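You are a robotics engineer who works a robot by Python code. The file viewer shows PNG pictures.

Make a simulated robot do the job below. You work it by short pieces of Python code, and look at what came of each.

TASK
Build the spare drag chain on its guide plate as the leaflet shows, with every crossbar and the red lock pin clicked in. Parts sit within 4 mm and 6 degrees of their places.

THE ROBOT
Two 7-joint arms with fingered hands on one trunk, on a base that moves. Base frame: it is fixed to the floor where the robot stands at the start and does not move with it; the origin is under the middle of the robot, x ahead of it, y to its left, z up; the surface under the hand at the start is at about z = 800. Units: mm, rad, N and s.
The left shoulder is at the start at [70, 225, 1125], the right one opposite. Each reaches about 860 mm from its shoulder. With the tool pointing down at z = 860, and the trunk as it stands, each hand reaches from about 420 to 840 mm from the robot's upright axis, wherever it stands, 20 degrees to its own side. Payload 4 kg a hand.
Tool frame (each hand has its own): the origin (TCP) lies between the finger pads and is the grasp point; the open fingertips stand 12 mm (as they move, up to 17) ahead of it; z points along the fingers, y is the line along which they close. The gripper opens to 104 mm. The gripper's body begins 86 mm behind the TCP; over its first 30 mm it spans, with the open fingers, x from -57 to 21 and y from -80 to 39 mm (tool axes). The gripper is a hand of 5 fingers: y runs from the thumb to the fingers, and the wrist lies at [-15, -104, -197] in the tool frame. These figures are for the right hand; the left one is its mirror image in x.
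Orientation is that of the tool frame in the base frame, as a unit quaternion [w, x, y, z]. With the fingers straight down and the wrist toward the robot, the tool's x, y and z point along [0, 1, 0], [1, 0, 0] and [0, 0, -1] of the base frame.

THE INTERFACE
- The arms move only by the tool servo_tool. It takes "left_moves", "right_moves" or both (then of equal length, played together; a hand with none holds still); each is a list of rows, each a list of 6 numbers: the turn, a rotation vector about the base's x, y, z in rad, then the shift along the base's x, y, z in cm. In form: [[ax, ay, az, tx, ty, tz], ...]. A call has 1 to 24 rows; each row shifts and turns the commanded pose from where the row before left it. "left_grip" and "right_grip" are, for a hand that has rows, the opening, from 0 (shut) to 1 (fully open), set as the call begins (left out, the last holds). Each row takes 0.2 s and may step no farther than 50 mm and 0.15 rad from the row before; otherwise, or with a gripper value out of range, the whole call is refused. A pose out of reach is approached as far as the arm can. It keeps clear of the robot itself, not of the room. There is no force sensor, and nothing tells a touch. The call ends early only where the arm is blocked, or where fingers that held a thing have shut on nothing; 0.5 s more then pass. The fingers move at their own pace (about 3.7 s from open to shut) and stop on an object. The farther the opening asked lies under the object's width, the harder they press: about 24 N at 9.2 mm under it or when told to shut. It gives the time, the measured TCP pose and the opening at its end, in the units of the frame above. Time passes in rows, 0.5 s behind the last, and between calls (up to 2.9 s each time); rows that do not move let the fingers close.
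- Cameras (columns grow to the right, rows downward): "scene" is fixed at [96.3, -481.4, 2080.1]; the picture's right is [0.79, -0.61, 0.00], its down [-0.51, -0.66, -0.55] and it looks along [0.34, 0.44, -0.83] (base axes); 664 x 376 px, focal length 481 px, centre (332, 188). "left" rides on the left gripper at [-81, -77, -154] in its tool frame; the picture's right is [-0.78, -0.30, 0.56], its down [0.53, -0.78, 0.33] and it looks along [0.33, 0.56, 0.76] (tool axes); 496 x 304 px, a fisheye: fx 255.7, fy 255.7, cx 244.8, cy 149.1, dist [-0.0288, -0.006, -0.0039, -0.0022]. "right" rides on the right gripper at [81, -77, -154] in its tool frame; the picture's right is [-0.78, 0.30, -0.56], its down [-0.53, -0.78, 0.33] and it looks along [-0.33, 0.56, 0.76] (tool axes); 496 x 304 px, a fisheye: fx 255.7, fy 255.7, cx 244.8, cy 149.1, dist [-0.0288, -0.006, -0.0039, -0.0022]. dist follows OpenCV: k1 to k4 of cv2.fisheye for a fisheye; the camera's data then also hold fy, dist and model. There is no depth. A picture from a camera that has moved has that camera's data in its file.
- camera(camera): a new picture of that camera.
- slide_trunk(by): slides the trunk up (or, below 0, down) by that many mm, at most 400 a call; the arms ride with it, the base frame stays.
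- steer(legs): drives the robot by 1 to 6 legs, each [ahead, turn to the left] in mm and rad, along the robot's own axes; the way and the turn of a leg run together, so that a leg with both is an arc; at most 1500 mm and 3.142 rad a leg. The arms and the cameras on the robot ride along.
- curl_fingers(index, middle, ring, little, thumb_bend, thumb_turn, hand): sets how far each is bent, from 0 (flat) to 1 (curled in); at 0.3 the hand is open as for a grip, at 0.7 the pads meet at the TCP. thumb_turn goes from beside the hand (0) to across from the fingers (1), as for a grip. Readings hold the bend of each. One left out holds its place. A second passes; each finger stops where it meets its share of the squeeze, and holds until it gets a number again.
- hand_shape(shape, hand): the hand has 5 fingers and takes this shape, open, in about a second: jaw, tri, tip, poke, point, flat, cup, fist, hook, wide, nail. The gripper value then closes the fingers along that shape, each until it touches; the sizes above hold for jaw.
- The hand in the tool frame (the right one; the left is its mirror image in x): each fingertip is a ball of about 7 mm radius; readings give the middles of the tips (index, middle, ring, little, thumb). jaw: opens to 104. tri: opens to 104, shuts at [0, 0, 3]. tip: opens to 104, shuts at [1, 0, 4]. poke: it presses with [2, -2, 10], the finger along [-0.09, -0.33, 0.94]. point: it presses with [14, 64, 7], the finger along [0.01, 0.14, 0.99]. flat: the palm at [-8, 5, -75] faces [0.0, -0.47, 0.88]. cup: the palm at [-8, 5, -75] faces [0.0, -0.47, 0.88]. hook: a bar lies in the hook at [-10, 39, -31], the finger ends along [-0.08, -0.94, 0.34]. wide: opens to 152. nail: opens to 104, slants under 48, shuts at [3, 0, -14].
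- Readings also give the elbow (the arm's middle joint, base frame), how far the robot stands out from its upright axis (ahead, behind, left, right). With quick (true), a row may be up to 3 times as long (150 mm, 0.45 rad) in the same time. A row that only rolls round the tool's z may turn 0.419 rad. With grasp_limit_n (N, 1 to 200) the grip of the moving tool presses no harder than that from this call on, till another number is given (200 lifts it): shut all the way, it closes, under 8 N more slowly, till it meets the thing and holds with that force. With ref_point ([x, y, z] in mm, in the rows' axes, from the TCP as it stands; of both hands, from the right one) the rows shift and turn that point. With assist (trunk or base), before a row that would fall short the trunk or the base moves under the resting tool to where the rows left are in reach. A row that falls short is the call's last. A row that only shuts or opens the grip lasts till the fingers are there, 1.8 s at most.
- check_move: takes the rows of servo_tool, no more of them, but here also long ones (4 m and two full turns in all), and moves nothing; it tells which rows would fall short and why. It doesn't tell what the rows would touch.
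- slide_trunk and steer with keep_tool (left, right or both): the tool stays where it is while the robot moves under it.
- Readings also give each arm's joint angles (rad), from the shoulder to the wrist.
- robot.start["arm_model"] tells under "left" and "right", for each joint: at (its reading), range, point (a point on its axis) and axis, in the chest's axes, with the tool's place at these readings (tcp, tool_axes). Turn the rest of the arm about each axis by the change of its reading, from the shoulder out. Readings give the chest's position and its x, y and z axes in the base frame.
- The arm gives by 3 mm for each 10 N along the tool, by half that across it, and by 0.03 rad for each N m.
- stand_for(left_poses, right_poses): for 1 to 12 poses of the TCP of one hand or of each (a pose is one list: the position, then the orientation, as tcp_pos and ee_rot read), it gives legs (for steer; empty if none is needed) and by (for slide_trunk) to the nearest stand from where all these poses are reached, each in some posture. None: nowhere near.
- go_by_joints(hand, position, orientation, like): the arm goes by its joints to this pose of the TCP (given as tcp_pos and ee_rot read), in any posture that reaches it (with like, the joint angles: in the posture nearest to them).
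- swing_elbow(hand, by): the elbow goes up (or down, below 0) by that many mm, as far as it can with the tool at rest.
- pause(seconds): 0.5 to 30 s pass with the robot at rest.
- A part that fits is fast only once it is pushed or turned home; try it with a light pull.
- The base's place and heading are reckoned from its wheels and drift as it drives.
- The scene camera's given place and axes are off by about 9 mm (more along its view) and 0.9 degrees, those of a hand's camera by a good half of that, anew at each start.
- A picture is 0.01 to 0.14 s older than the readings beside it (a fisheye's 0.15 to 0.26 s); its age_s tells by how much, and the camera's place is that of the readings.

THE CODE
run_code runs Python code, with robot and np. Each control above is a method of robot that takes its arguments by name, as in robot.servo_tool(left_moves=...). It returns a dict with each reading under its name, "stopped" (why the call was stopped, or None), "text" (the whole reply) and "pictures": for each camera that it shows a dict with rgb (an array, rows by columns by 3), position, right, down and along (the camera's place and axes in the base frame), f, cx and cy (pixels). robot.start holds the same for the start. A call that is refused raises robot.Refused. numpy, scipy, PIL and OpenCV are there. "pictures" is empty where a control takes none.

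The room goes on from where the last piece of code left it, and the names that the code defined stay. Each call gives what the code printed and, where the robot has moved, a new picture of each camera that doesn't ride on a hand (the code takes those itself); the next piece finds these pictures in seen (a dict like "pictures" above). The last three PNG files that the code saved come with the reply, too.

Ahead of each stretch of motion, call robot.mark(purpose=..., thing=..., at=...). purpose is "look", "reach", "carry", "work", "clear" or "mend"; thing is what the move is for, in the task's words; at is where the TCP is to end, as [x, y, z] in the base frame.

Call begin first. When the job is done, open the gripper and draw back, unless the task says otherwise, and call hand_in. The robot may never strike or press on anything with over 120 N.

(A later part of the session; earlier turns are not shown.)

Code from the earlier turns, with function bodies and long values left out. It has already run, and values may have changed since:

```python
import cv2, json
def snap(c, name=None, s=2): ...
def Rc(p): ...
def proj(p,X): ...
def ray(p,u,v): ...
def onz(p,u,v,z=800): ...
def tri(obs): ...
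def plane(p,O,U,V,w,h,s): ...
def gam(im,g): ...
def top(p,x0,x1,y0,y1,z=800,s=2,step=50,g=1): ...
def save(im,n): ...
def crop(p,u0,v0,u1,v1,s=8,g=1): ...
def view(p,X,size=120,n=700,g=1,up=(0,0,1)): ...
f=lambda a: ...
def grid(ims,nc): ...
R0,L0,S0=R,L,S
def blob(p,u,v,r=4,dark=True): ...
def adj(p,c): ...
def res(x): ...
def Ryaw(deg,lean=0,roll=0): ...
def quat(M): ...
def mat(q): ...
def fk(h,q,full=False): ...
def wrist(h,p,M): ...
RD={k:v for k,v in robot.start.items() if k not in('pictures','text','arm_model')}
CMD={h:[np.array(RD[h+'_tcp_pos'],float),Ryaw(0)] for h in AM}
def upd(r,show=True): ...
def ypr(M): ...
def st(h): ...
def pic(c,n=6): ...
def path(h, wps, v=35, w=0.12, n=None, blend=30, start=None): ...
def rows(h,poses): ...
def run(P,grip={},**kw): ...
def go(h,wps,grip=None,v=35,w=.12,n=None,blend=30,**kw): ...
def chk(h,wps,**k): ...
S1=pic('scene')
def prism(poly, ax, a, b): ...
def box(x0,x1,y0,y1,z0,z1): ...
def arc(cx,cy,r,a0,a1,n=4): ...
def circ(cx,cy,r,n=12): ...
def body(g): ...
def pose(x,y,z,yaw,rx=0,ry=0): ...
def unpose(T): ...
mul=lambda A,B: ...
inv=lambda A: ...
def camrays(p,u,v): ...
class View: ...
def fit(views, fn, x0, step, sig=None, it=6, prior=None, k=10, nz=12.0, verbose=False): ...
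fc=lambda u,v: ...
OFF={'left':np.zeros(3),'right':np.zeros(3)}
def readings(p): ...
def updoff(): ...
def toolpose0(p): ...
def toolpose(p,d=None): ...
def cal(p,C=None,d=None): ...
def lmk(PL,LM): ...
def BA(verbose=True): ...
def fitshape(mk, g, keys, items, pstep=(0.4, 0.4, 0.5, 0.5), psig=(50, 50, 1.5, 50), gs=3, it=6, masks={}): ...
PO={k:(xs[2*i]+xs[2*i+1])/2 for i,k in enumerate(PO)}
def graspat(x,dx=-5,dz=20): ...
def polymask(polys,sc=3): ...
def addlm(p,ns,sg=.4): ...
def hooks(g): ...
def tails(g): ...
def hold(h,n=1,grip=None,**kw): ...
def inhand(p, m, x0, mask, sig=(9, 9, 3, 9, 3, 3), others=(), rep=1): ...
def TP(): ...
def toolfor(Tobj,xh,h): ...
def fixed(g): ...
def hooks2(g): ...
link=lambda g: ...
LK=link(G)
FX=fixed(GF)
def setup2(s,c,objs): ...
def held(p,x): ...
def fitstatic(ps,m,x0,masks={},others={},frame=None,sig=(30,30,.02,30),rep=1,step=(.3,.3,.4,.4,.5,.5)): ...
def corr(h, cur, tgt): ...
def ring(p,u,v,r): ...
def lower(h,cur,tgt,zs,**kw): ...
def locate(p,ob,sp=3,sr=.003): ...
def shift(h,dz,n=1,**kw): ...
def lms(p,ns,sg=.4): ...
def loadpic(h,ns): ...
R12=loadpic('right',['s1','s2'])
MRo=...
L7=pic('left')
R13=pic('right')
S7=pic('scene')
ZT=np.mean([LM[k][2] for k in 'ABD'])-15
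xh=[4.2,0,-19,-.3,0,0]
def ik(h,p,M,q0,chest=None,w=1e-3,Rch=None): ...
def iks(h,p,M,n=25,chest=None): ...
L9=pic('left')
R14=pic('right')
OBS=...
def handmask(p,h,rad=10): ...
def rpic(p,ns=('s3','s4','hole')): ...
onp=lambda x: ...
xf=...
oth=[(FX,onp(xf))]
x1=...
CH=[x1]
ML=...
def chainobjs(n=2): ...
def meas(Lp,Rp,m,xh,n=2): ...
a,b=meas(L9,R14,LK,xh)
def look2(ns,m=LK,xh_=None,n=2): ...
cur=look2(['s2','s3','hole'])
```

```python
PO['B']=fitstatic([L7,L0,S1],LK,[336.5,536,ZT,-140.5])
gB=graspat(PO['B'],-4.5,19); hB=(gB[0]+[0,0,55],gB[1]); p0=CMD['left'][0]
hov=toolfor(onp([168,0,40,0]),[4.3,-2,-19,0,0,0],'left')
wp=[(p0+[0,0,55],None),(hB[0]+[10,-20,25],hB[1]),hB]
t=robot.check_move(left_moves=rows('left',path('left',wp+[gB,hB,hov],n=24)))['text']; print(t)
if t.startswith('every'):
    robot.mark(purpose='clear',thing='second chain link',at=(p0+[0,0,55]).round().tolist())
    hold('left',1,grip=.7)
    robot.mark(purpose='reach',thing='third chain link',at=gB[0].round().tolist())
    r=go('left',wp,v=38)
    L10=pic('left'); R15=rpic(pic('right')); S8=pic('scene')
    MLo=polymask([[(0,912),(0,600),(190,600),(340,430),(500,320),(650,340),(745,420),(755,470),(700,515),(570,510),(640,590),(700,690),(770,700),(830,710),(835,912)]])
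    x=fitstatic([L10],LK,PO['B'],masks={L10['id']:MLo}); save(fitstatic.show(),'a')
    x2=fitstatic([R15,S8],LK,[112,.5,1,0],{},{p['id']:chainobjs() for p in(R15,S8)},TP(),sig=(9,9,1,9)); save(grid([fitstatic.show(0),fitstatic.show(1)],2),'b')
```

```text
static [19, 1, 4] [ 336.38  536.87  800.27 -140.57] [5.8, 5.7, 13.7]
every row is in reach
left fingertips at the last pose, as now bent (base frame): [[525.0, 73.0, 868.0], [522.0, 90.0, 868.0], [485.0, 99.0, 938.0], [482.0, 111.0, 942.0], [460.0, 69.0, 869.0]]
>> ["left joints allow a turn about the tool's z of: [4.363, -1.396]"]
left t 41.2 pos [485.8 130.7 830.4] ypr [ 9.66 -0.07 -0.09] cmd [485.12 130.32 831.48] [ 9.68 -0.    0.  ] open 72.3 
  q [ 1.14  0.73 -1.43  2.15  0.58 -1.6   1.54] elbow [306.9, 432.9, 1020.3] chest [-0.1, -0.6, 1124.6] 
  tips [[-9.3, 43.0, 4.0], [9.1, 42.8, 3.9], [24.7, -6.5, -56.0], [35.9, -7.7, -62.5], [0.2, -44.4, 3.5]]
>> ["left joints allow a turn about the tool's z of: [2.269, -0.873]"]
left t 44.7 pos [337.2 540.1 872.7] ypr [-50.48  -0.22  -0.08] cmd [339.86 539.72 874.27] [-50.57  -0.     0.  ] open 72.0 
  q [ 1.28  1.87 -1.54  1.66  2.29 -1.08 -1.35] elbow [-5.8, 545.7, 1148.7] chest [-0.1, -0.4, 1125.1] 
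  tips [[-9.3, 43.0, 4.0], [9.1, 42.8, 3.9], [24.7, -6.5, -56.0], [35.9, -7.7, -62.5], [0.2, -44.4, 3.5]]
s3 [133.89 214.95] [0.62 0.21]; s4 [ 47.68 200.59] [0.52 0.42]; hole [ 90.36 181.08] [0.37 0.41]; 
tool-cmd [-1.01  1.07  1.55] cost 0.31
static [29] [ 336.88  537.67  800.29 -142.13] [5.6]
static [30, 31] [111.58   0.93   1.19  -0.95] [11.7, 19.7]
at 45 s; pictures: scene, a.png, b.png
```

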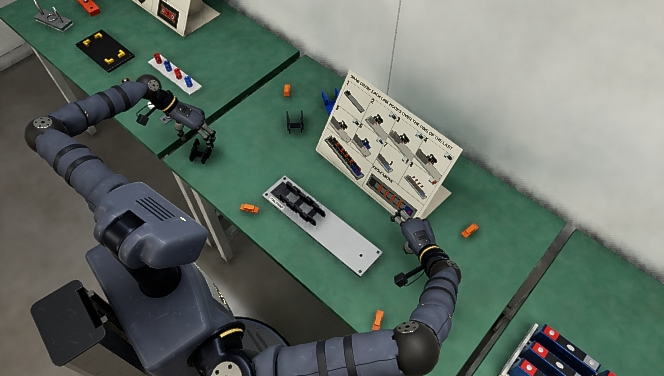

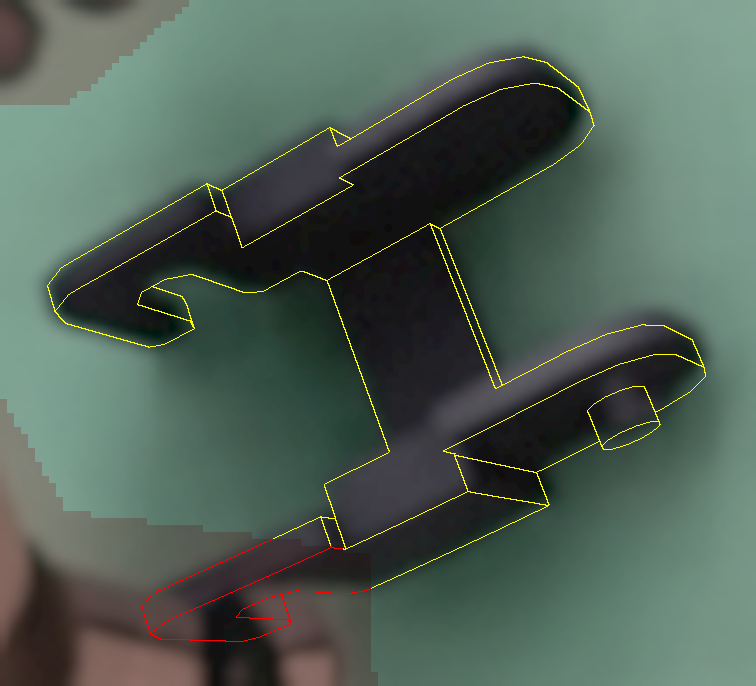

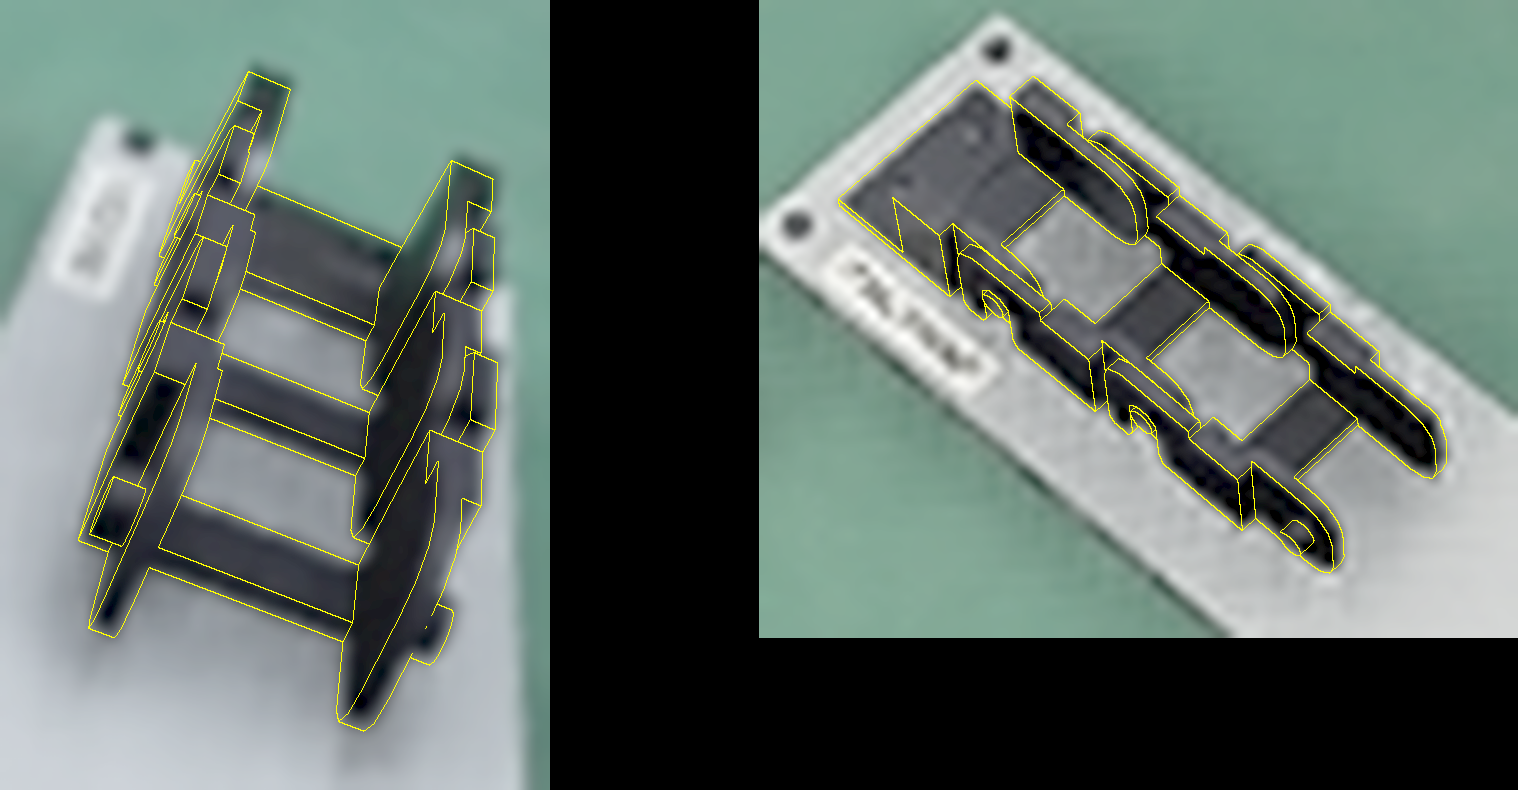

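```python
CH.append(np.array([111.7,.85,1.1,-.9]))
g=graspat([336.7,537.4,ZT,-141.2],-4.5,19); g=(g[0]-OFF['left']+g[1]@[0,1.5,0],g[1])
r=go('left',[g],v=20); r=hold('left',1,grip=0)
assert 44<RD['left_opening']<53
xh=[4.3,-2,-19,0,0,0]
hov=toolfor(onp([167.8,.4,38,0]),xh,'left')
robot.mark(purpose='carry',thing='third chain link',at=(hov[0]-[0,0,37]).round().tolist())
wp=[(g[0]+[0,0,75],None),(hov[0]+[0,10,18],hov[1]),hov]
t=robot.check_move(left_moves=rows('left',path('left',wp,v=38)))['text']; print(t)
assert t.startswith('every')
r=go('left',wp,v=38)
cur=look2(['s2','s3','s4','hole']); print(cur)
```

```text
>> ["left joints allow a turn about the tool's z of: [2.269, -0.698]"]
left t 46.2 pos [340.3 540.4 815.6] ypr [-50.74  -0.03  -0.25] cmd [341.44 538.1  819.35] [-51.2  -0.    0. ] open 72.0 
  q [ 1.24  1.81 -1.68  1.61  2.36 -0.96 -1.48] elbow [15.4, 551.2, 1142.2] chest [-0.1, -0.4, 1125.1] 
  tips [[-9.3, 43.0, 4.0], [9.1, 42.8, 3.9], [24.7, -6.5, -56.0], [35.9, -7.7, -62.5], [0.2, -44.4, 3.5]]
>> ["left joints allow a turn about the tool's z of: [2.269, -0.698]"]
left t 47.9 pos [340.4 540.3 815.9] ypr [-50.74  -0.03  -0.25] cmd [341.44 538.1  819.35] [-51.2  -0.    0. ] open 47.9 
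  q [ 1.24  1.81 -1.68  1.61  2.36 -0.96 -1.47] elbow [15.4, 551.2, 1142.2] chest [-0.1, -0.5, 1125.1] 
  tips [[-8.5, 30.9, 4.2], [8.6, 32.0, 4.1], [25.1, -7.2, -61.5], [35.0, -7.2, -66.5], [0.2, -33.3, 2.9]]
every row is in reach
left fingertips at the last pose, as now bent (base frame): [[526.0, 73.0, 866.0], [524.0, 91.0, 866.0], [482.0, 99.0, 931.0], [480.0, 110.0, 936.0], [462.0, 70.0, 867.0]]
>> ["left joints allow a turn about the tool's z of: [4.363, -1.396]"]
left t 51.7 pos [494.6  77.2 869. ] ypr [10.39  0.09 -0.07] cmd [494.68  74.8  870.05] [10.26 -0.    0.  ] open 48.3 
  q [ 1.21  0.54 -1.37  2.08  0.65 -1.75  1.56] elbow [345.7, 382.0, 1020.8] chest [0.2, 0.2, 1123.4] 
  tips [[-8.5, 30.9, 4.2], [8.6, 32.0, 4.1], [25.5, -4.4, -65.7], [37.7, -5.4, -70.2], [0.2, -33.3, 2.9]]
s3 [133.87 214.92] [ 0.57 -0.81]; s4 [ 47.67 200.56] [ 0.44 -0.71]; hole [ 90.35 181.06] [ 0.29 -0.58]; 
tool-cmd [-0.74  0.47  1.12] cost 0.6
s2 [157.28 297.53] None; s3 [406.12  79.75] [ 0.5  -0.53]; s4 [456.66 143.87] [ 0.34 -0.87]; hole [408.26 127.34] [ 0.77 -0.64]; 
tool-cmd [-0.48  2.11 -0.15] cost 0.86
inhand 32 [  4.94  -0.22 -18.26   0.2    0.57   0.68] sd [0.04 0.04 0.08 0.03 0.05 0.07] [5.5]
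left only [167.27   2.2   38.66   0.27   0.53   0.65]
static [32, 33] [168.36   0.91  41.79   0.1    0.45   0.53] [5.6, 15.9]
[168.     1.34  40.75   0.16   0.48   0.57]
at 52 s; pictures: scene, a.png
```

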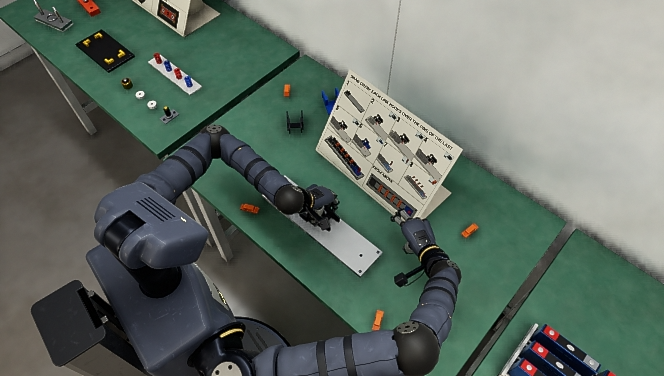

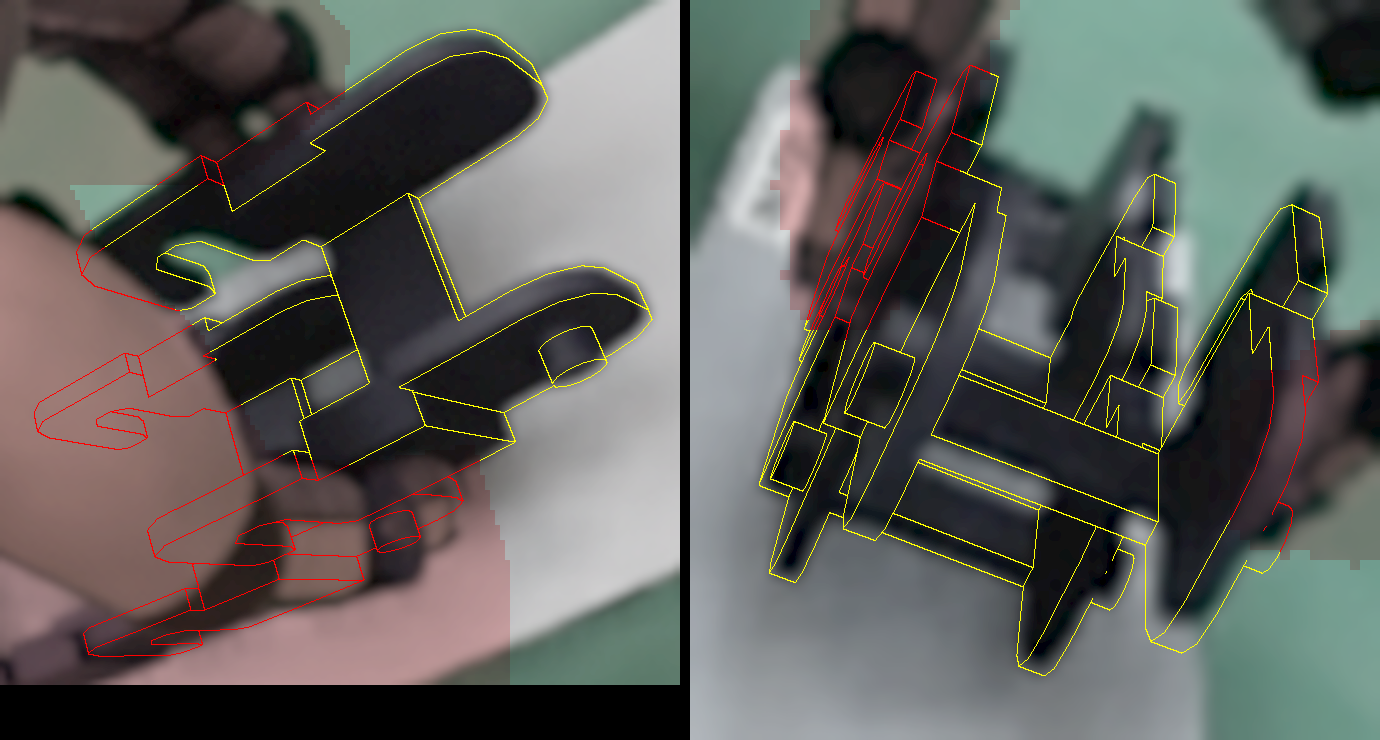

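```python
def meas(Lp,Rp,m,xh,n=9):
    x=inhand(Lp,m,xh,ML,others=chainobjs(1),sig=(9,9,3,9,.1,.1),rep=2); a=unpose(mul(inv(TP()),held(Lp,x))); print('left only',a); meas.xh=x
    b=fitstatic([Lp,Rp],m,a,{Lp['id']:ML,Rp['id']:handmask(Rp,'left')},{Lp['id']:chainobjs(1),Rp['id']:chainobjs(9)},TP(),sig=(9,9,9,9,.15,.15),rep=2)
    save(grid([fitstatic.show(0),fitstatic.show(1)],2),'a'); return a,b
a,b=meas(*look2.p,LK,[7,-2.5,-13,0,0,0]); cur=b
```

```text
inhand 32 [  5.44  -0.91 -16.75   0.15   0.28   0.61] sd [0.05 0.06 0.11 0.03 0.05 0.07] [5.4]
left only [167.77   1.51  40.17   0.23   0.25   0.58]
static [32, 33] [168.36   0.8   42.19   0.11   0.37   0.77] [5.7, 11.1]
at 52 s; pictures: a.png
```

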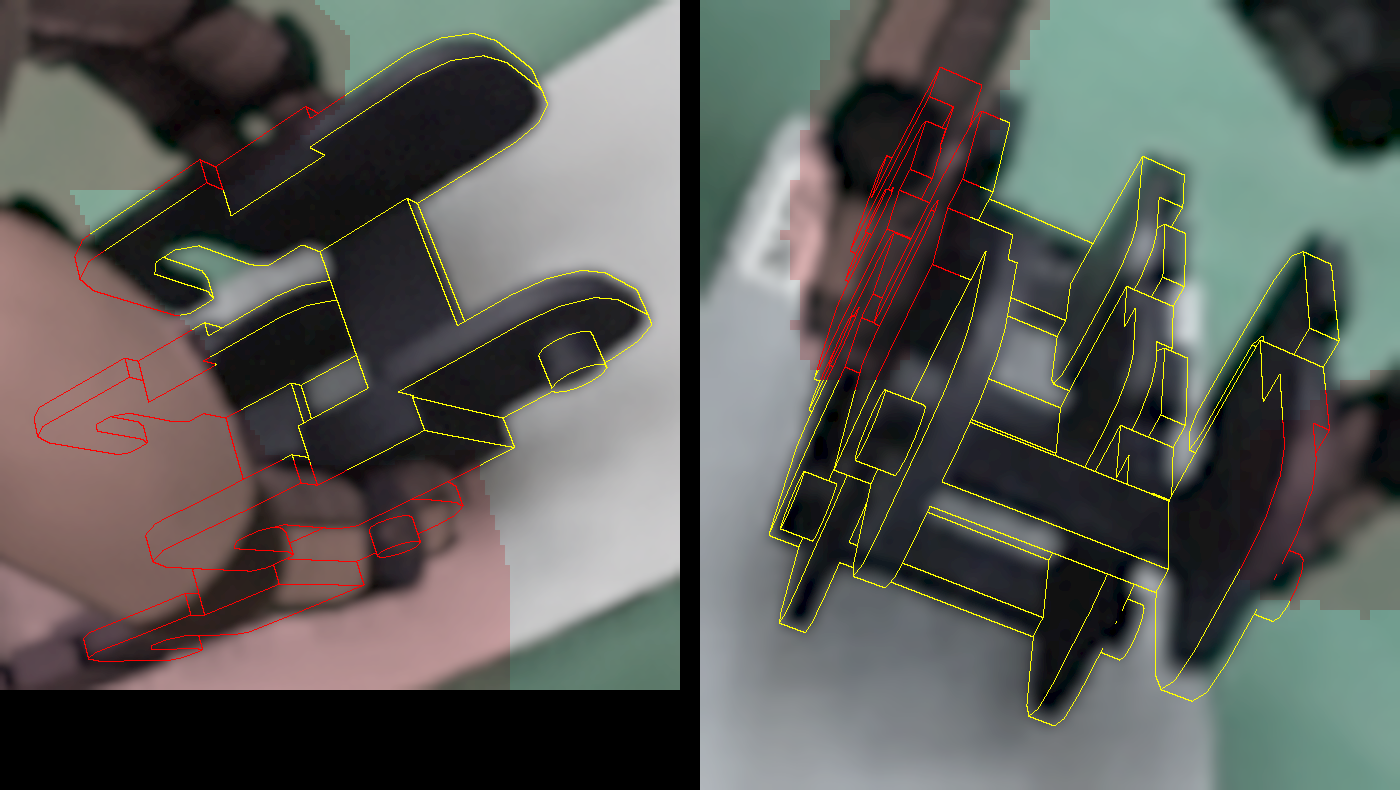

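```python
old=look2.p
cur=look2(['s3','s4','hole'],xh_=[5.4,-1,-16.7,0,0,0]); print(cur)
print([p['age_s'] for p in old+look2.p])
Rp=look2.p[1]
fitstatic([Rp],LK,[168.3,1,45,0,0,0],{Rp['id']:handmask(Rp,'left')},{Rp['id']:chainobjs(9)},TP(),sig=(.05,9,9,.1,.1,.1),rep=2)
save(grid([crop(p,60,10,150,90,8,.6) for p in(old[1],Rp)]+[crop(p,170,120,330,270,4,.6) for p in(old[0],look2.p[0])],2),'b')
```

```text
s3 [133.87 214.92] [ 0.56 -0.81]; s4 [ 47.67 200.56] [ 0.44 -0.71]; hole [ 90.35 181.06] [ 0.29 -0.57]; 
tool-cmd [-0.74  0.47  1.12] cost 0.6
s3 [406.12  79.75] [ 0.5  -0.53]; s4 [456.66 143.87] [ 0.34 -0.88]; hole [408.26 127.34] [ 0.78 -0.64]; 
tool-cmd [-0.48  2.12 -0.15] cost 0.87
inhand 34 [  5.49  -0.96 -16.66   0.16   0.27   0.58] sd [0.05 0.06 0.11 0.03 0.05 0.07] [5.1]
left only [167.81   1.46  40.26   0.23   0.23   0.55]
static [34, 35] [168.46   0.61  42.59   0.07   0.2    0.79] [5.6, 10.6]
[168.24   0.89  41.81   0.12   0.21   0.71]
[0.203, 0.245, 0.203, 0.245]
static [35] [168.33   0.79  44.94  -0.21   0.21   0.36] [7.5]
at 52 s; pictures: a.png, b.png
```

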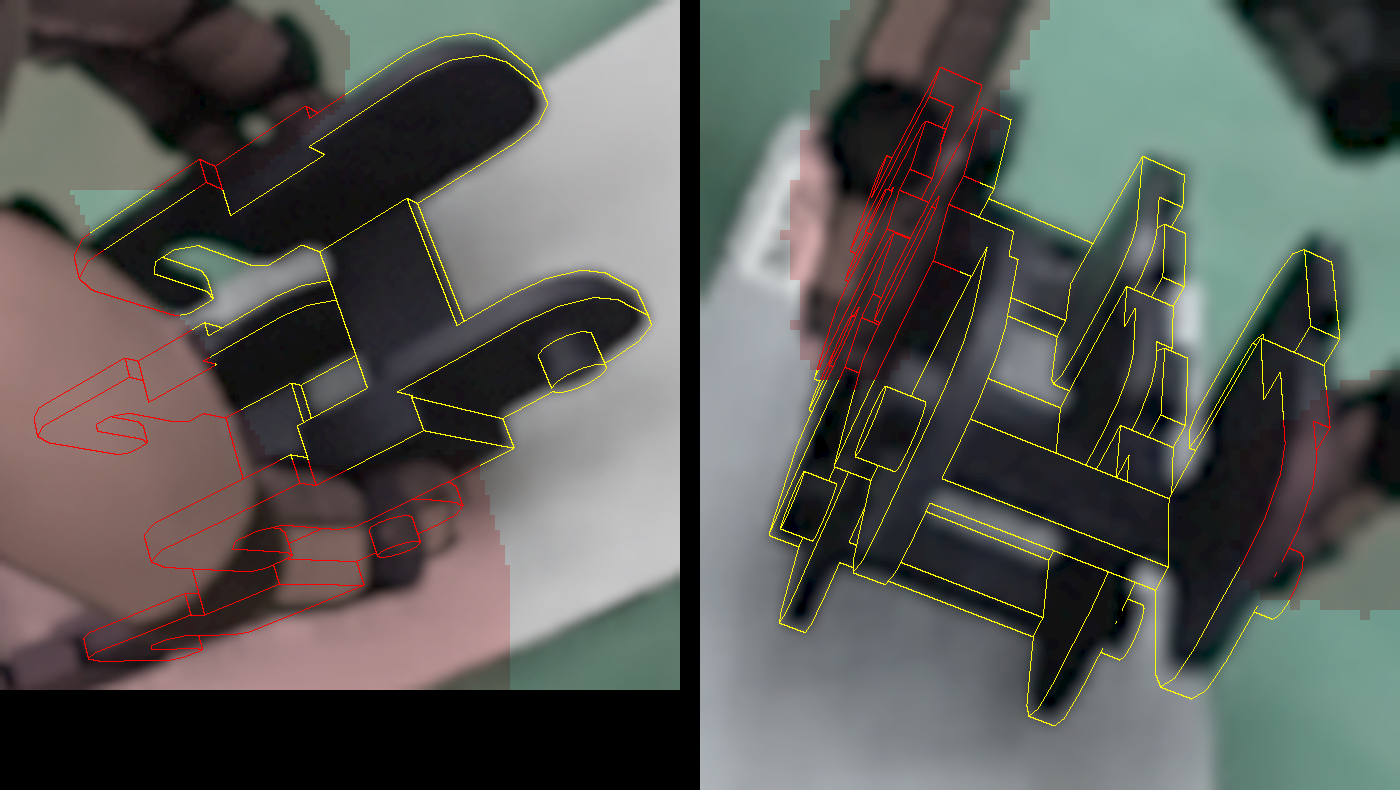

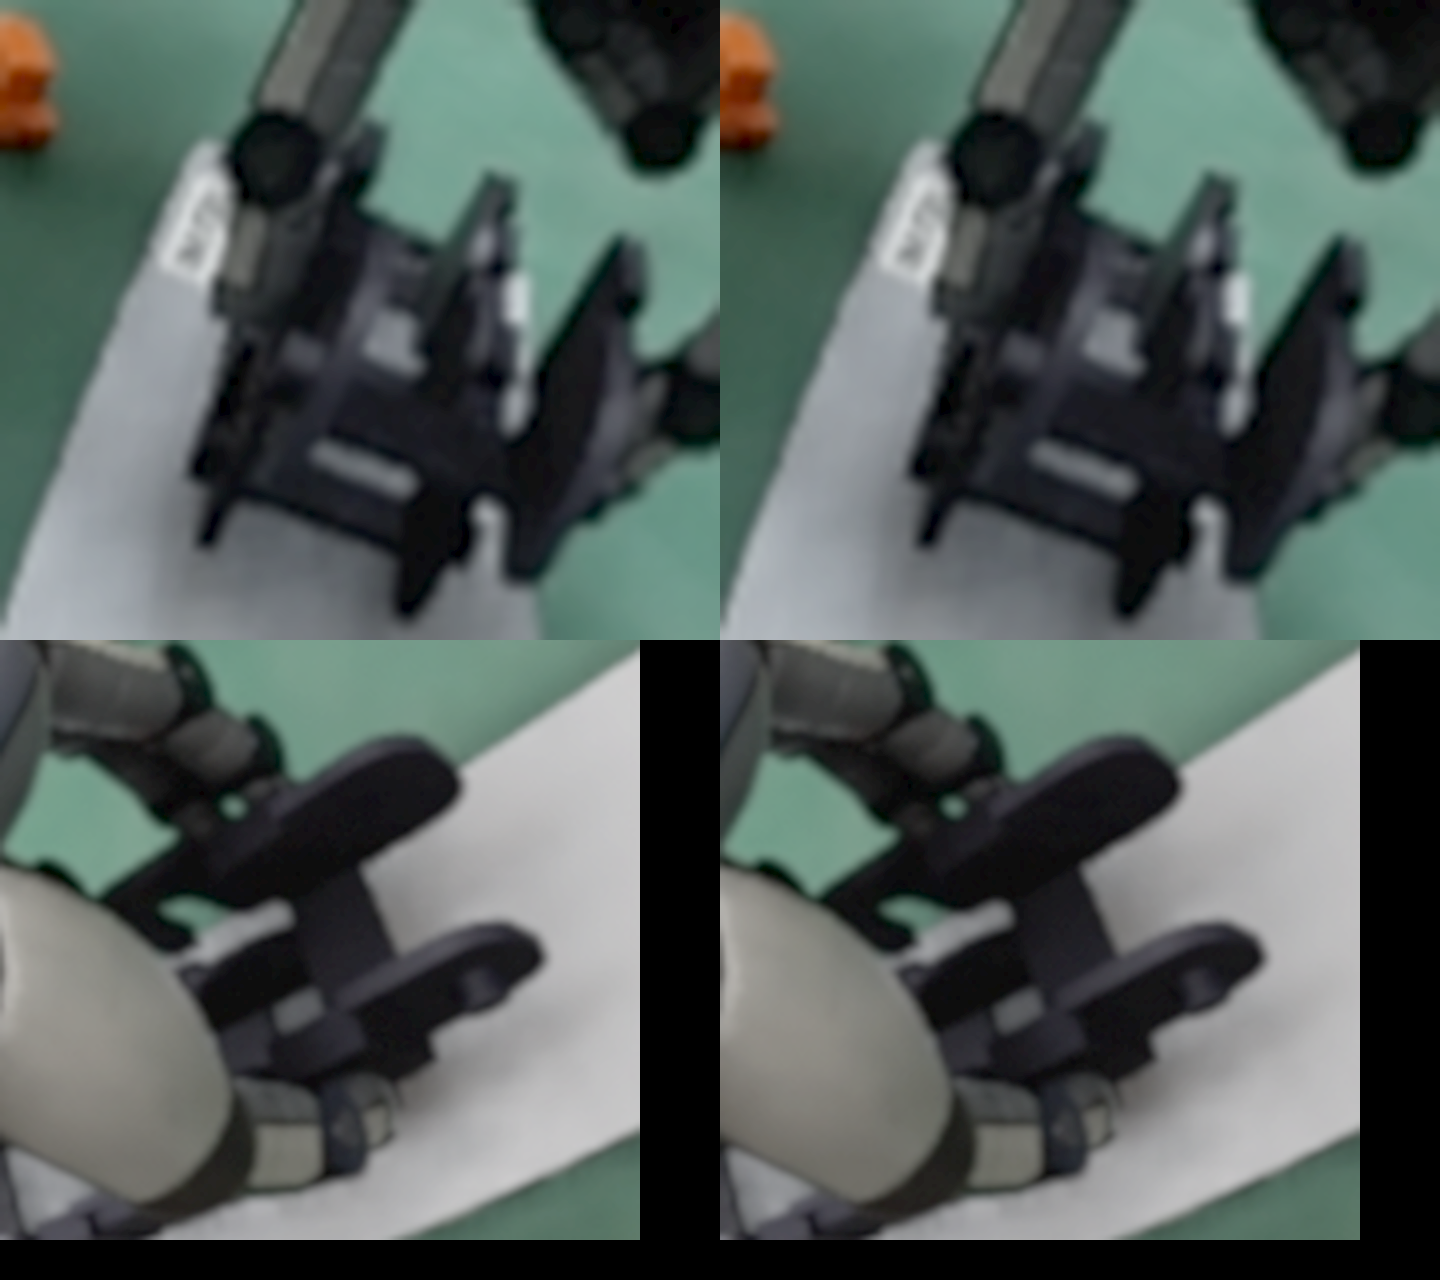

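```python
_run=run
def run(P,grip={},settle=1,**kw):
    n=max(len(v) for v in P.values()); P={h:v+[v[-1]]*(n-len(v)+settle) for h,v in P.items()}
    return _run(P,grip,**kw)
def hold(h,n=1,grip=None,**kw): return _run({h:[tuple(CMD[h])]*n},{} if grip is None else {h:grip},**kw)
r=lower('left',[168.5,1.2,39,.1],[168,.5,0,0],[35.5],settle=2)
xh=[5.4,-1,-16.7,0,0,0]
cur=look2(['s3','s4','hole']); print(cur)
```

```text
>> ["left joints allow a turn about the tool's z of: [4.363, -1.396]"]
left t 52.4 pos [493.1  76.3 864.2] ypr [10.3  -0.06 -0.25] cmd [493.91  75.17 866.55] [10.16 -0.    0.  ] open 48.3 
  q [ 1.2   0.55 -1.38  2.09  0.64 -1.75  1.56] elbow [345.0, 374.4, 1022.7] chest [0.3, -0.0, 1123.4] 
  tips [[-8.5, 30.9, 4.2], [8.6, 32.0, 4.1], [25.5, -4.4, -65.7], [37.7, -5.4, -70.2], [0.2, -33.3, 2.9]]
s3 [133.81 214.73] [0.58 0.12]; s4 [ 47.62 200.33] [0.38 0.27]; hole [ 90.3  180.86] [0.22 0.34]; 
tool-cmd [-0.79  0.88  1.43] cost 0.35
s3 [405.56  76.79] [-0.7  -1.06]; s4 [457.13 141.1 ] [-0.33 -1.26]; hole [408.   124.56] [-0.36 -0.96]; 
tool-cmd [-1.    1.28 -0.93] cost 0.91
inhand 36 [  5.58  -0.92 -16.66   0.12   0.56   0.44] sd [0.05 0.06 0.12 0.04 0.05 0.07] [5.1]
left only [168.15   0.15  35.99   0.07   0.58   0.35]
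static [36, 37] [167.88   0.49  35.59  -0.04   0.74   0.82] [5.0, 9.1]
[167.97   0.38  35.72  -0.01   0.69   0.67]
at 52 s; pictures: scene, a.png
```

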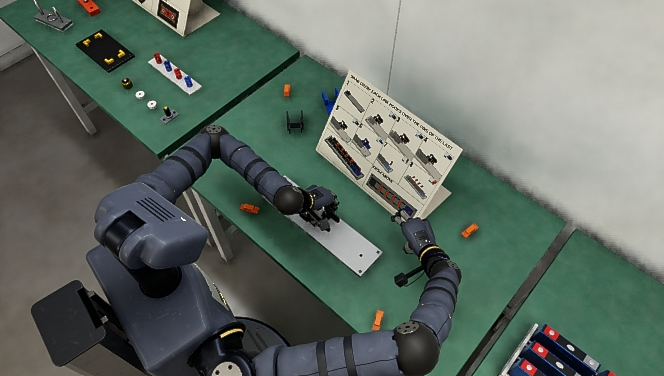

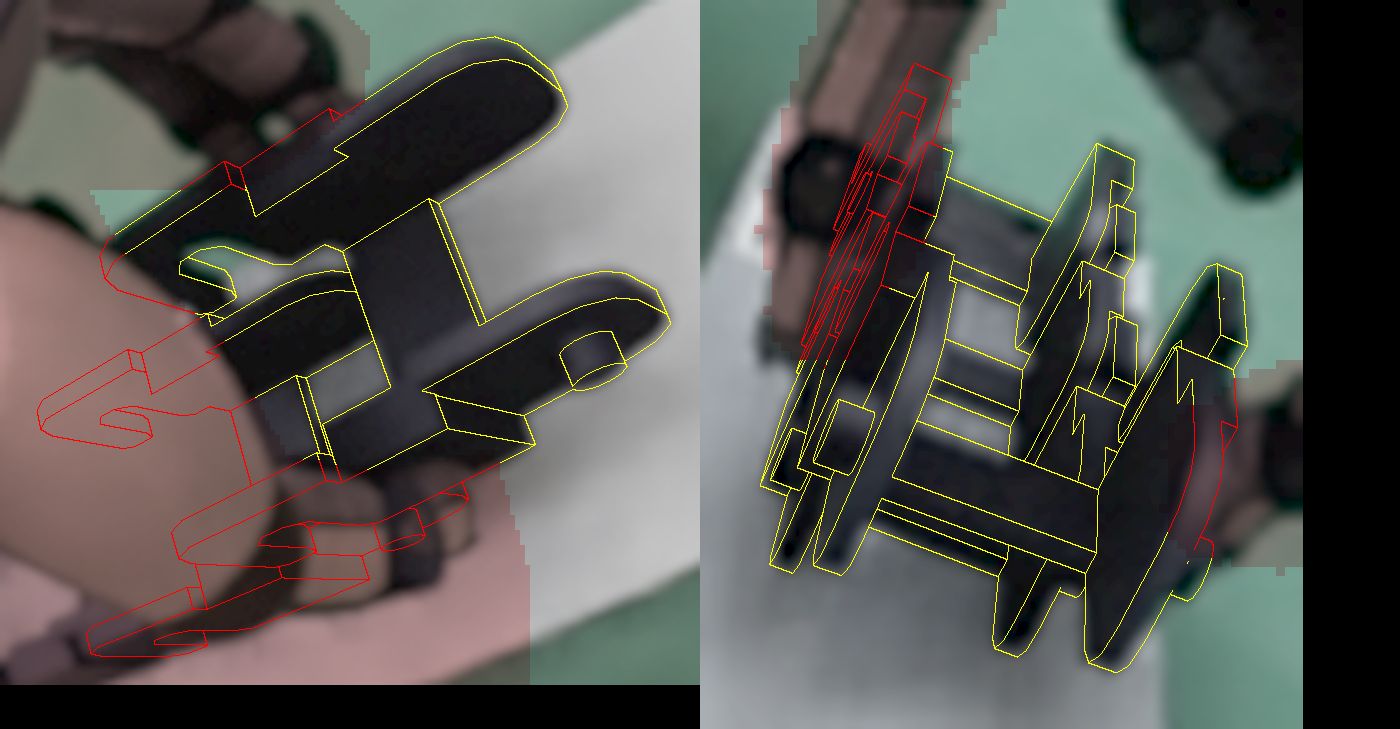

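```python
r=lower('left',cur[:4],[167.8,.3,0,0],[32,28,23,17,11,5,1,-.5])
cur=look2(['s3','s4','hole']); print(cur)
PO['C']=fitstatic([L0,S1],LK,[654,451,ZT,-123.5])
gC=graspat(PO['C'],-4.5,19); hC=(gC[0]+[0,0,55],gC[1]); p0=CMD['left'][0]
hov=toolfor(onp([224,0,38,0]),[4.8,-1.2,-18,0,0,0],'left')
wp=[(p0+[0,0,55],None),([545,340,900],Ryaw(-20)),(hC[0]+[-10,-10,15],hC[1]),hC]
print(robot.check_move(left_moves=rows('left',path('left',wp+[gC,hC,wp[1],hov],n=24)))['text'])
```

```text
>> ["left joints allow a turn about the tool's z of: [4.363, -1.396]"]
left t 54.3 pos [493.9  76.3 831.5] ypr [10.39 -0.13 -0.34] cmd [493.81  75.32 830.33] [10.17 -0.    0.  ] open 47.7 
  q [ 1.14  0.55 -1.42  2.06  0.56 -1.69  1.57] elbow [337.0, 377.8, 1006.8] chest [-0.7, -0.7, 1125.3] 
  tips [[-8.5, 30.9, 4.2], [8.8, 31.2, 3.8], [25.0, -4.8, -66.1], [37.7, -5.4, -70.2], [-1.1, -32.8, 2.5]]
s3 [133.89 214.84] [ 0.42 -0.14]; s4 [ 47.73 200.44] [ 0.25 -0.08]; hole [ 90.4  180.96] [ 0.06 -0.05]; 
tool-cmd [-0.78  0.76  1.44] cost 0.25
s3 [403.13  53.77] [-0.59 -0.22]; s4 [464.89 123.58] [-0.79 -0.67]; hole [407.72 105.28] [-0.48 -0.26]; 
tool-cmd [-0.59  0.81  0.54] cost 0.59
inhand 38 [  5.63  -0.8  -17.13   0.05   0.34   0.24] sd [0.06 0.09 0.15 0.07 0.07 0.09] [4.8]
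left only [168.6    0.53   0.77   0.02   0.4    0.06]
static [38, 39] [168.66   0.38   1.72  -0.09   1.07   0.53] [4.7, 9.1]
[168.64   0.43   1.4   -0.06   0.84   0.38]
static [1, 4] [ 653.54  451.05  800.26 -123.46] [4.5, 7.8]
every row is in reach
left fingertips at the last pose, as now bent (base frame): [[535.0, 18.0, 865.0], [532.0, 36.0, 865.0], [493.0, 45.0, 935.0], [490.0, 57.0, 939.0], [471.0, 14.0, 866.0]]
at 54 s; pictures: scene, a.png
```

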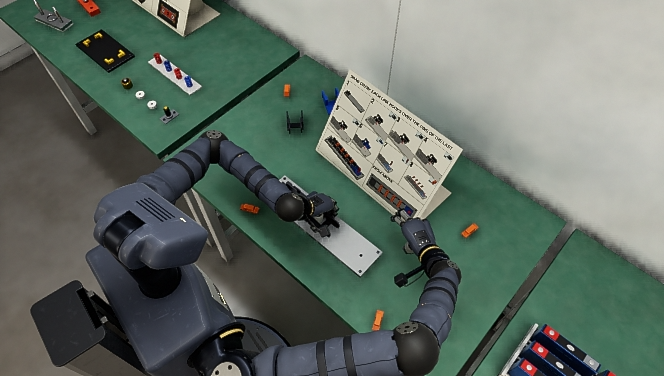

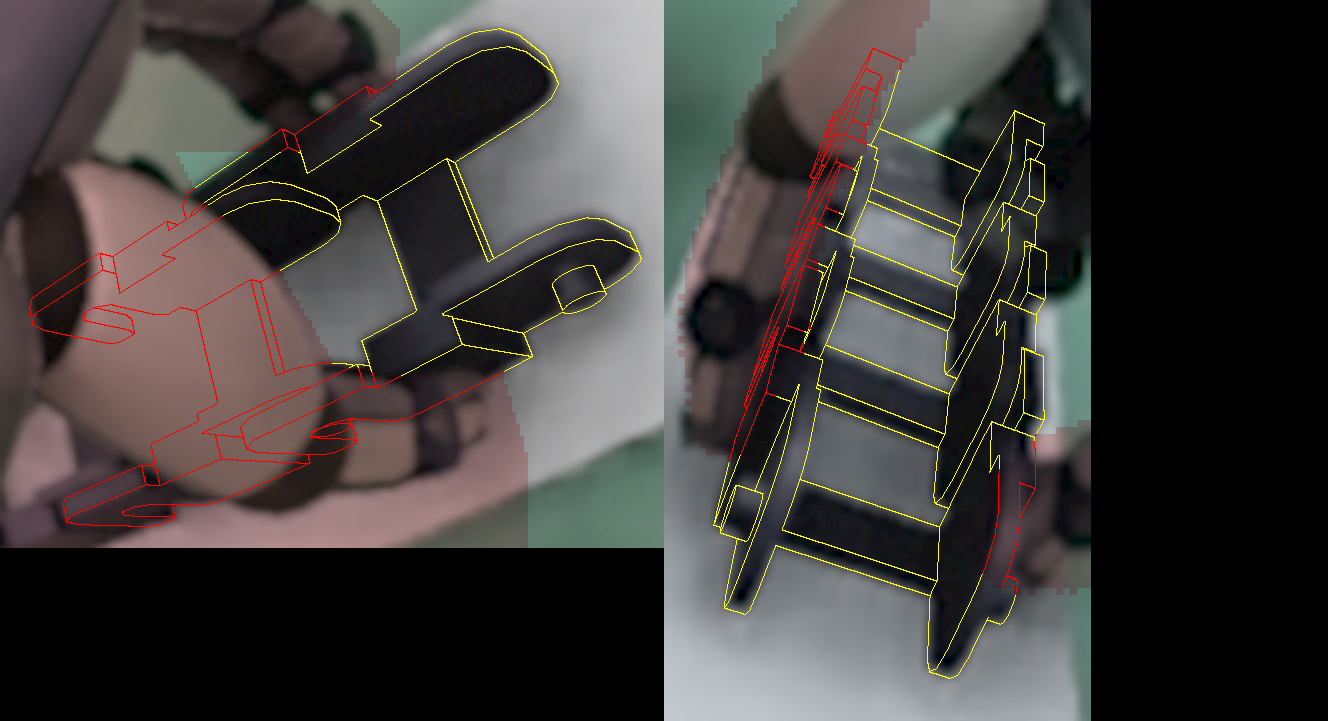

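```python
robot.mark(purpose='clear',thing='third chain link',at=(p0+[0,0,55]).round().tolist())
hold('left',1,grip=.7)
robot.mark(purpose='reach',thing='fourth chain link',at=gC[0].round().tolist())
r=go('left',wp,v=38,settle=2)
L11=pic('left'); R16=rpic(pic('right')); S9=pic('scene')
MLo=polymask([[(0,912),(0,600),(190,600),(340,430),(500,320),(650,340),(745,420),(755,470),(700,515),(570,510),(640,590),(700,690),(770,715),(830,725),(835,912)]])
xC=fitstatic([L11],LK,PO['C'],masks={L11['id']:MLo}); save(fitstatic.show(),'a')
x3=fitstatic([R16,S9],LK,[168.5,.5,1,0],{},{p['id']:chainobjs(9) for p in(R16,S9)},TP(),sig=(9,9,1,9)); save(crop(L11,0,0,496,304,3,.6),'b')
```

```text
>> ["left joints allow a turn about the tool's z of: [4.363, -1.396]"]
left t 55.8 pos [493.9  76.6 829.9] ypr [10.3   0.1  -0.23] cmd [493.81  75.32 830.33] [10.17 -0.    0.  ] open 74.9 
  q [ 1.14  0.55 -1.42  2.06  0.56 -1.69  1.57] elbow [337.0, 377.8, 1006.8] chest [0.2, -0.3, 1125.0] 
  tips [[-8.8, 43.3, 4.4], [8.0, 42.3, 4.3], [25.0, -7.2, -55.5], [35.8, -7.3, -62.1], [0.0, -45.7, 2.7]]
>> ["left joints allow a turn about the tool's z of: [0.349, -2.618]"]
left t 59.6 pos [654.4 456.2 873.1] ypr [-33.28   0.1    0.05] cmd [656.02 454.81 874.26] [-33.46  -0.     0.  ] open 74.9 
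  q [ 1.25  0.95 -1.14  0.92  1.75 -1.09 -0.75] elbow [269.9, 485.4, 1070.9] chest [-0.1, -0.1, 1125.4] 
  tips [[-8.8, 43.3, 4.4], [8.0, 42.3, 4.3], [25.0, -7.2, -55.5], [35.8, -7.3, -62.1], [0.0, -45.7, 2.7]]
s3 [133.81 214.78] [ 0.52 -0.01]; s4 [ 47.6  200.39] [0.37 0.12]; hole [ 90.29 180.91] [0.13 0.1 ]; 
tool-cmd [-0.72  0.86  1.37] cost 0.3
static [40] [ 655.01  451.68  800.27 -124.1 ] [4.9]
static [41, 42] [167.81   0.46   1.08  -0.15] [11.0, 18.7]
at 60 s; pictures: scene, a.png, b.png
```

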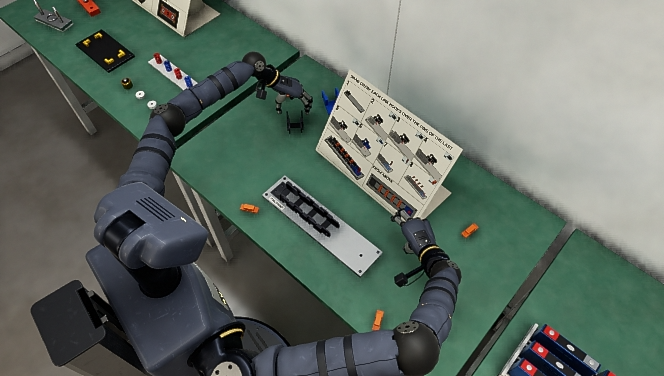

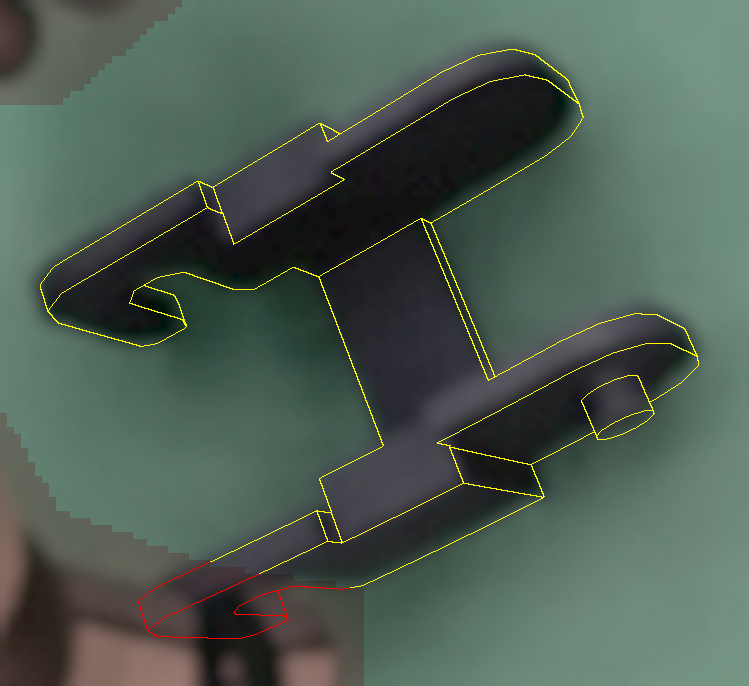

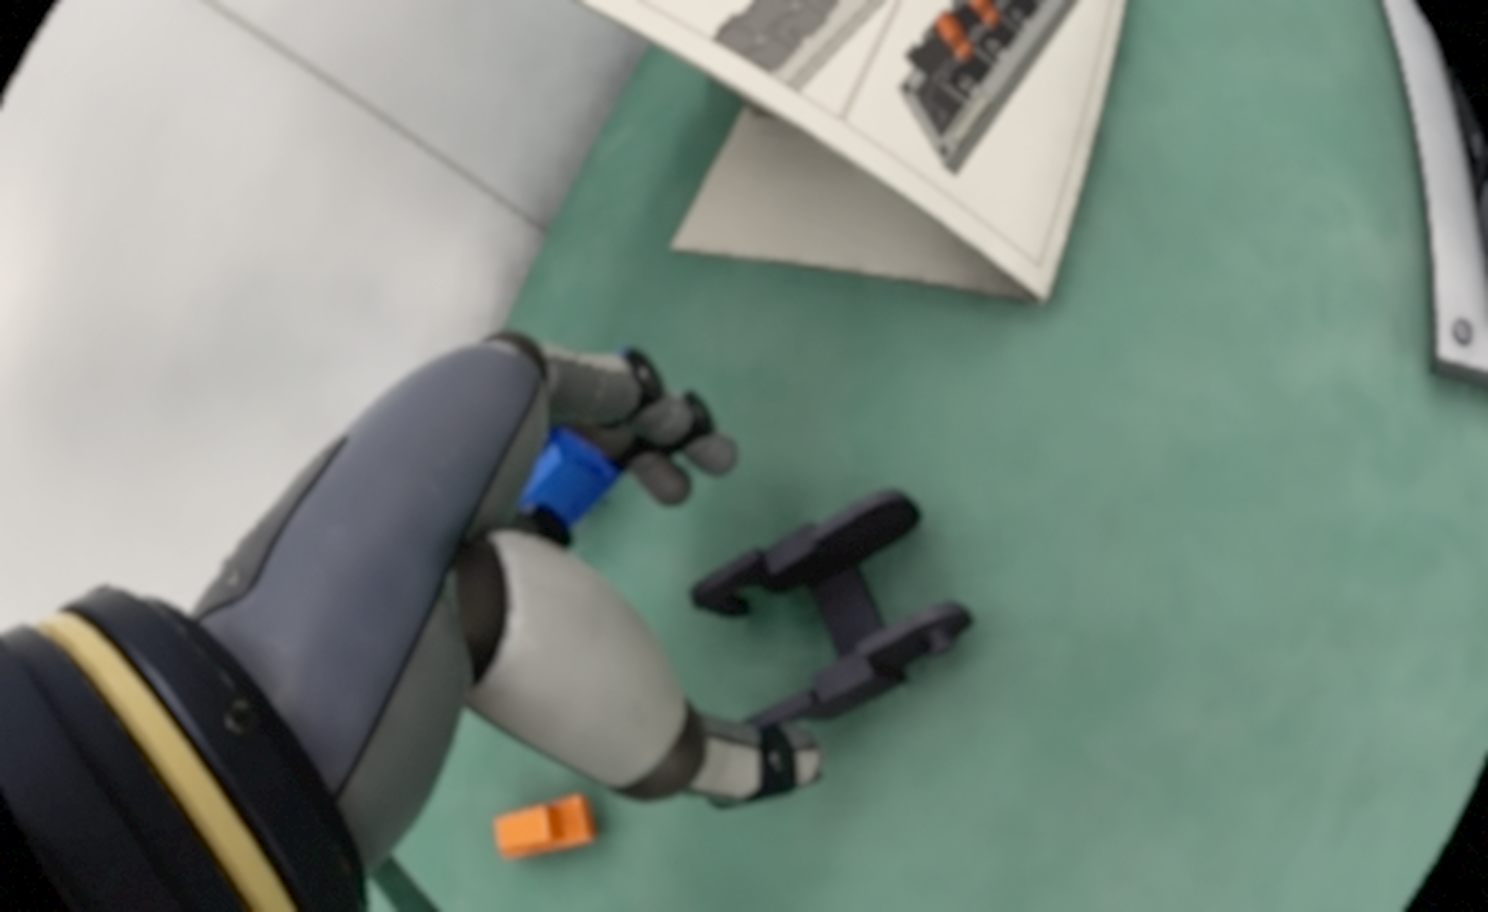

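```python
CH.append(np.array([168.2,.45,1.1,-.1]))
g=graspat([*xC[:3],-123.8],-4.5,19.5); g=(g[0]-OFF['left']+g[1]@[0,1.2,0],g[1])
r=go('left',[g],v=20,settle=0); r=hold('left',1,grip=0)
assert 44<RD['left_opening']<53
xh=[4.8,-1.2,-18.5,0,0,0]
hov=toolfor(onp([224,.3,38,0]),xh,'left')
robot.mark(purpose='carry',thing='fourth chain link',at=(hov[0]-[0,0,37]).round().tolist())
wp=[(g[0]+[0,0,55],None),([555,330,895],Ryaw(-15)),(hov[0]+[0,10,16],hov[1]),hov]
t=robot.check_move(left_moves=rows('left',path('left',wp,v=38)))['text']; print(t)
assert t.startswith('every')
r=go('left',wp,v=38,settle=2)
cur=look2(['s3','s4','hole']); print(cur)
```

```text
>> ["left joints allow a turn about the tool's z of: [0.349, -2.443]"]
left t 61.1 pos [657.3 455.2 819.2] ypr [-33.69   0.11  -0.2 ] cmd [658.8  453.8  819.84] [-33.8  -0.    0. ] open 74.9 
  q [ 1.16  0.9  -1.11  0.84  1.77 -1.03 -0.84] elbow [274.3, 473.7, 1043.3] chest [-0.2, -0.1, 1125.4] 
  tips [[-8.8, 43.3, 4.4], [8.0, 42.3, 4.3], [25.0, -7.2, -55.5], [35.8, -7.3, -62.1], [0.0, -45.7, 2.7]]
>> ["left joints allow a turn about the tool's z of: [0.349, -2.443]"]
left t 63.2 pos [657.6 455.6 819. ] ypr [-33.69   0.11  -0.2 ] cmd [658.8  453.8  819.84] [-33.8  -0.    0. ] open 47.5 
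  q [ 1.16  0.9  -1.11  0.84  1.77 -1.03 -0.84] elbow [274.7, 475.5, 1045.9] chest [-0.2, -0.1, 1125.4] 
  tips [[-8.9, 29.5, 4.5], [8.6, 28.6, 3.9], [23.9, -7.6, -60.3], [36.3, -7.3, -65.1], [0.1, -35.2, 2.7]]
every row is in reach
left fingertips at the last pose, as now bent (base frame): [[533.0, 18.0, 865.0], [530.0, 36.0, 865.0], [492.0, 45.0, 929.0], [490.0, 56.0, 935.0], [469.0, 15.0, 866.0]]
>> ["left joints allow a turn about the tool's z of: [4.189, -1.571]"]
left t 67.0 pos [503.7  20.2 869.6] ypr [10.3   0.09 -0.07] cmd [503.72  19.83 869.55] [10.26 -0.    0.  ] open 46.9 
  q [ 1.25  0.36 -1.42  1.95  0.65 -1.77  1.61] elbow [367.2, 323.2, 1028.3] chest [0.5, 0.1, 1124.8] 
  tips [[-8.9, 29.5, 4.5], [8.6, 28.6, 3.9], [25.1, -3.7, -66.6], [36.8, -5.2, -69.0], [0.1, -36.5, 2.6]]
s3 [133.83 214.74] [ 0.44 -0.03]; s4 [ 47.64 200.34] [0.18 0.03]; hole [ 90.32 180.87] [0.04 0.05]; 
tool-cmd [-0.62  0.83  1.33] cost 0.27
s3 [362.25 108.91] [-0.83 -0.87]; s4 [408.98 178.73] [-0.68 -0.99]; hole [358.29 159.96] [-0.56 -0.76]; 
tool-cmd [-1.18  0.79 -0.4 ] cost 0.84
inhand 43 [  4.73  -3.05 -18.15   0.69   0.42   0.51] sd [0.05 0.06 0.11 0.04 0.05 0.07] [5.6]
left only [223.94  -2.48  38.02   0.7    0.34   0.48]
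static [43, 44] [223.95  -2.58  38.32   0.7    0.45   0.89] [5.6, 8.9]
[223.95  -2.55  38.22   0.7    0.42   0.76]
at 67 s; pictures: scene, a.png
```

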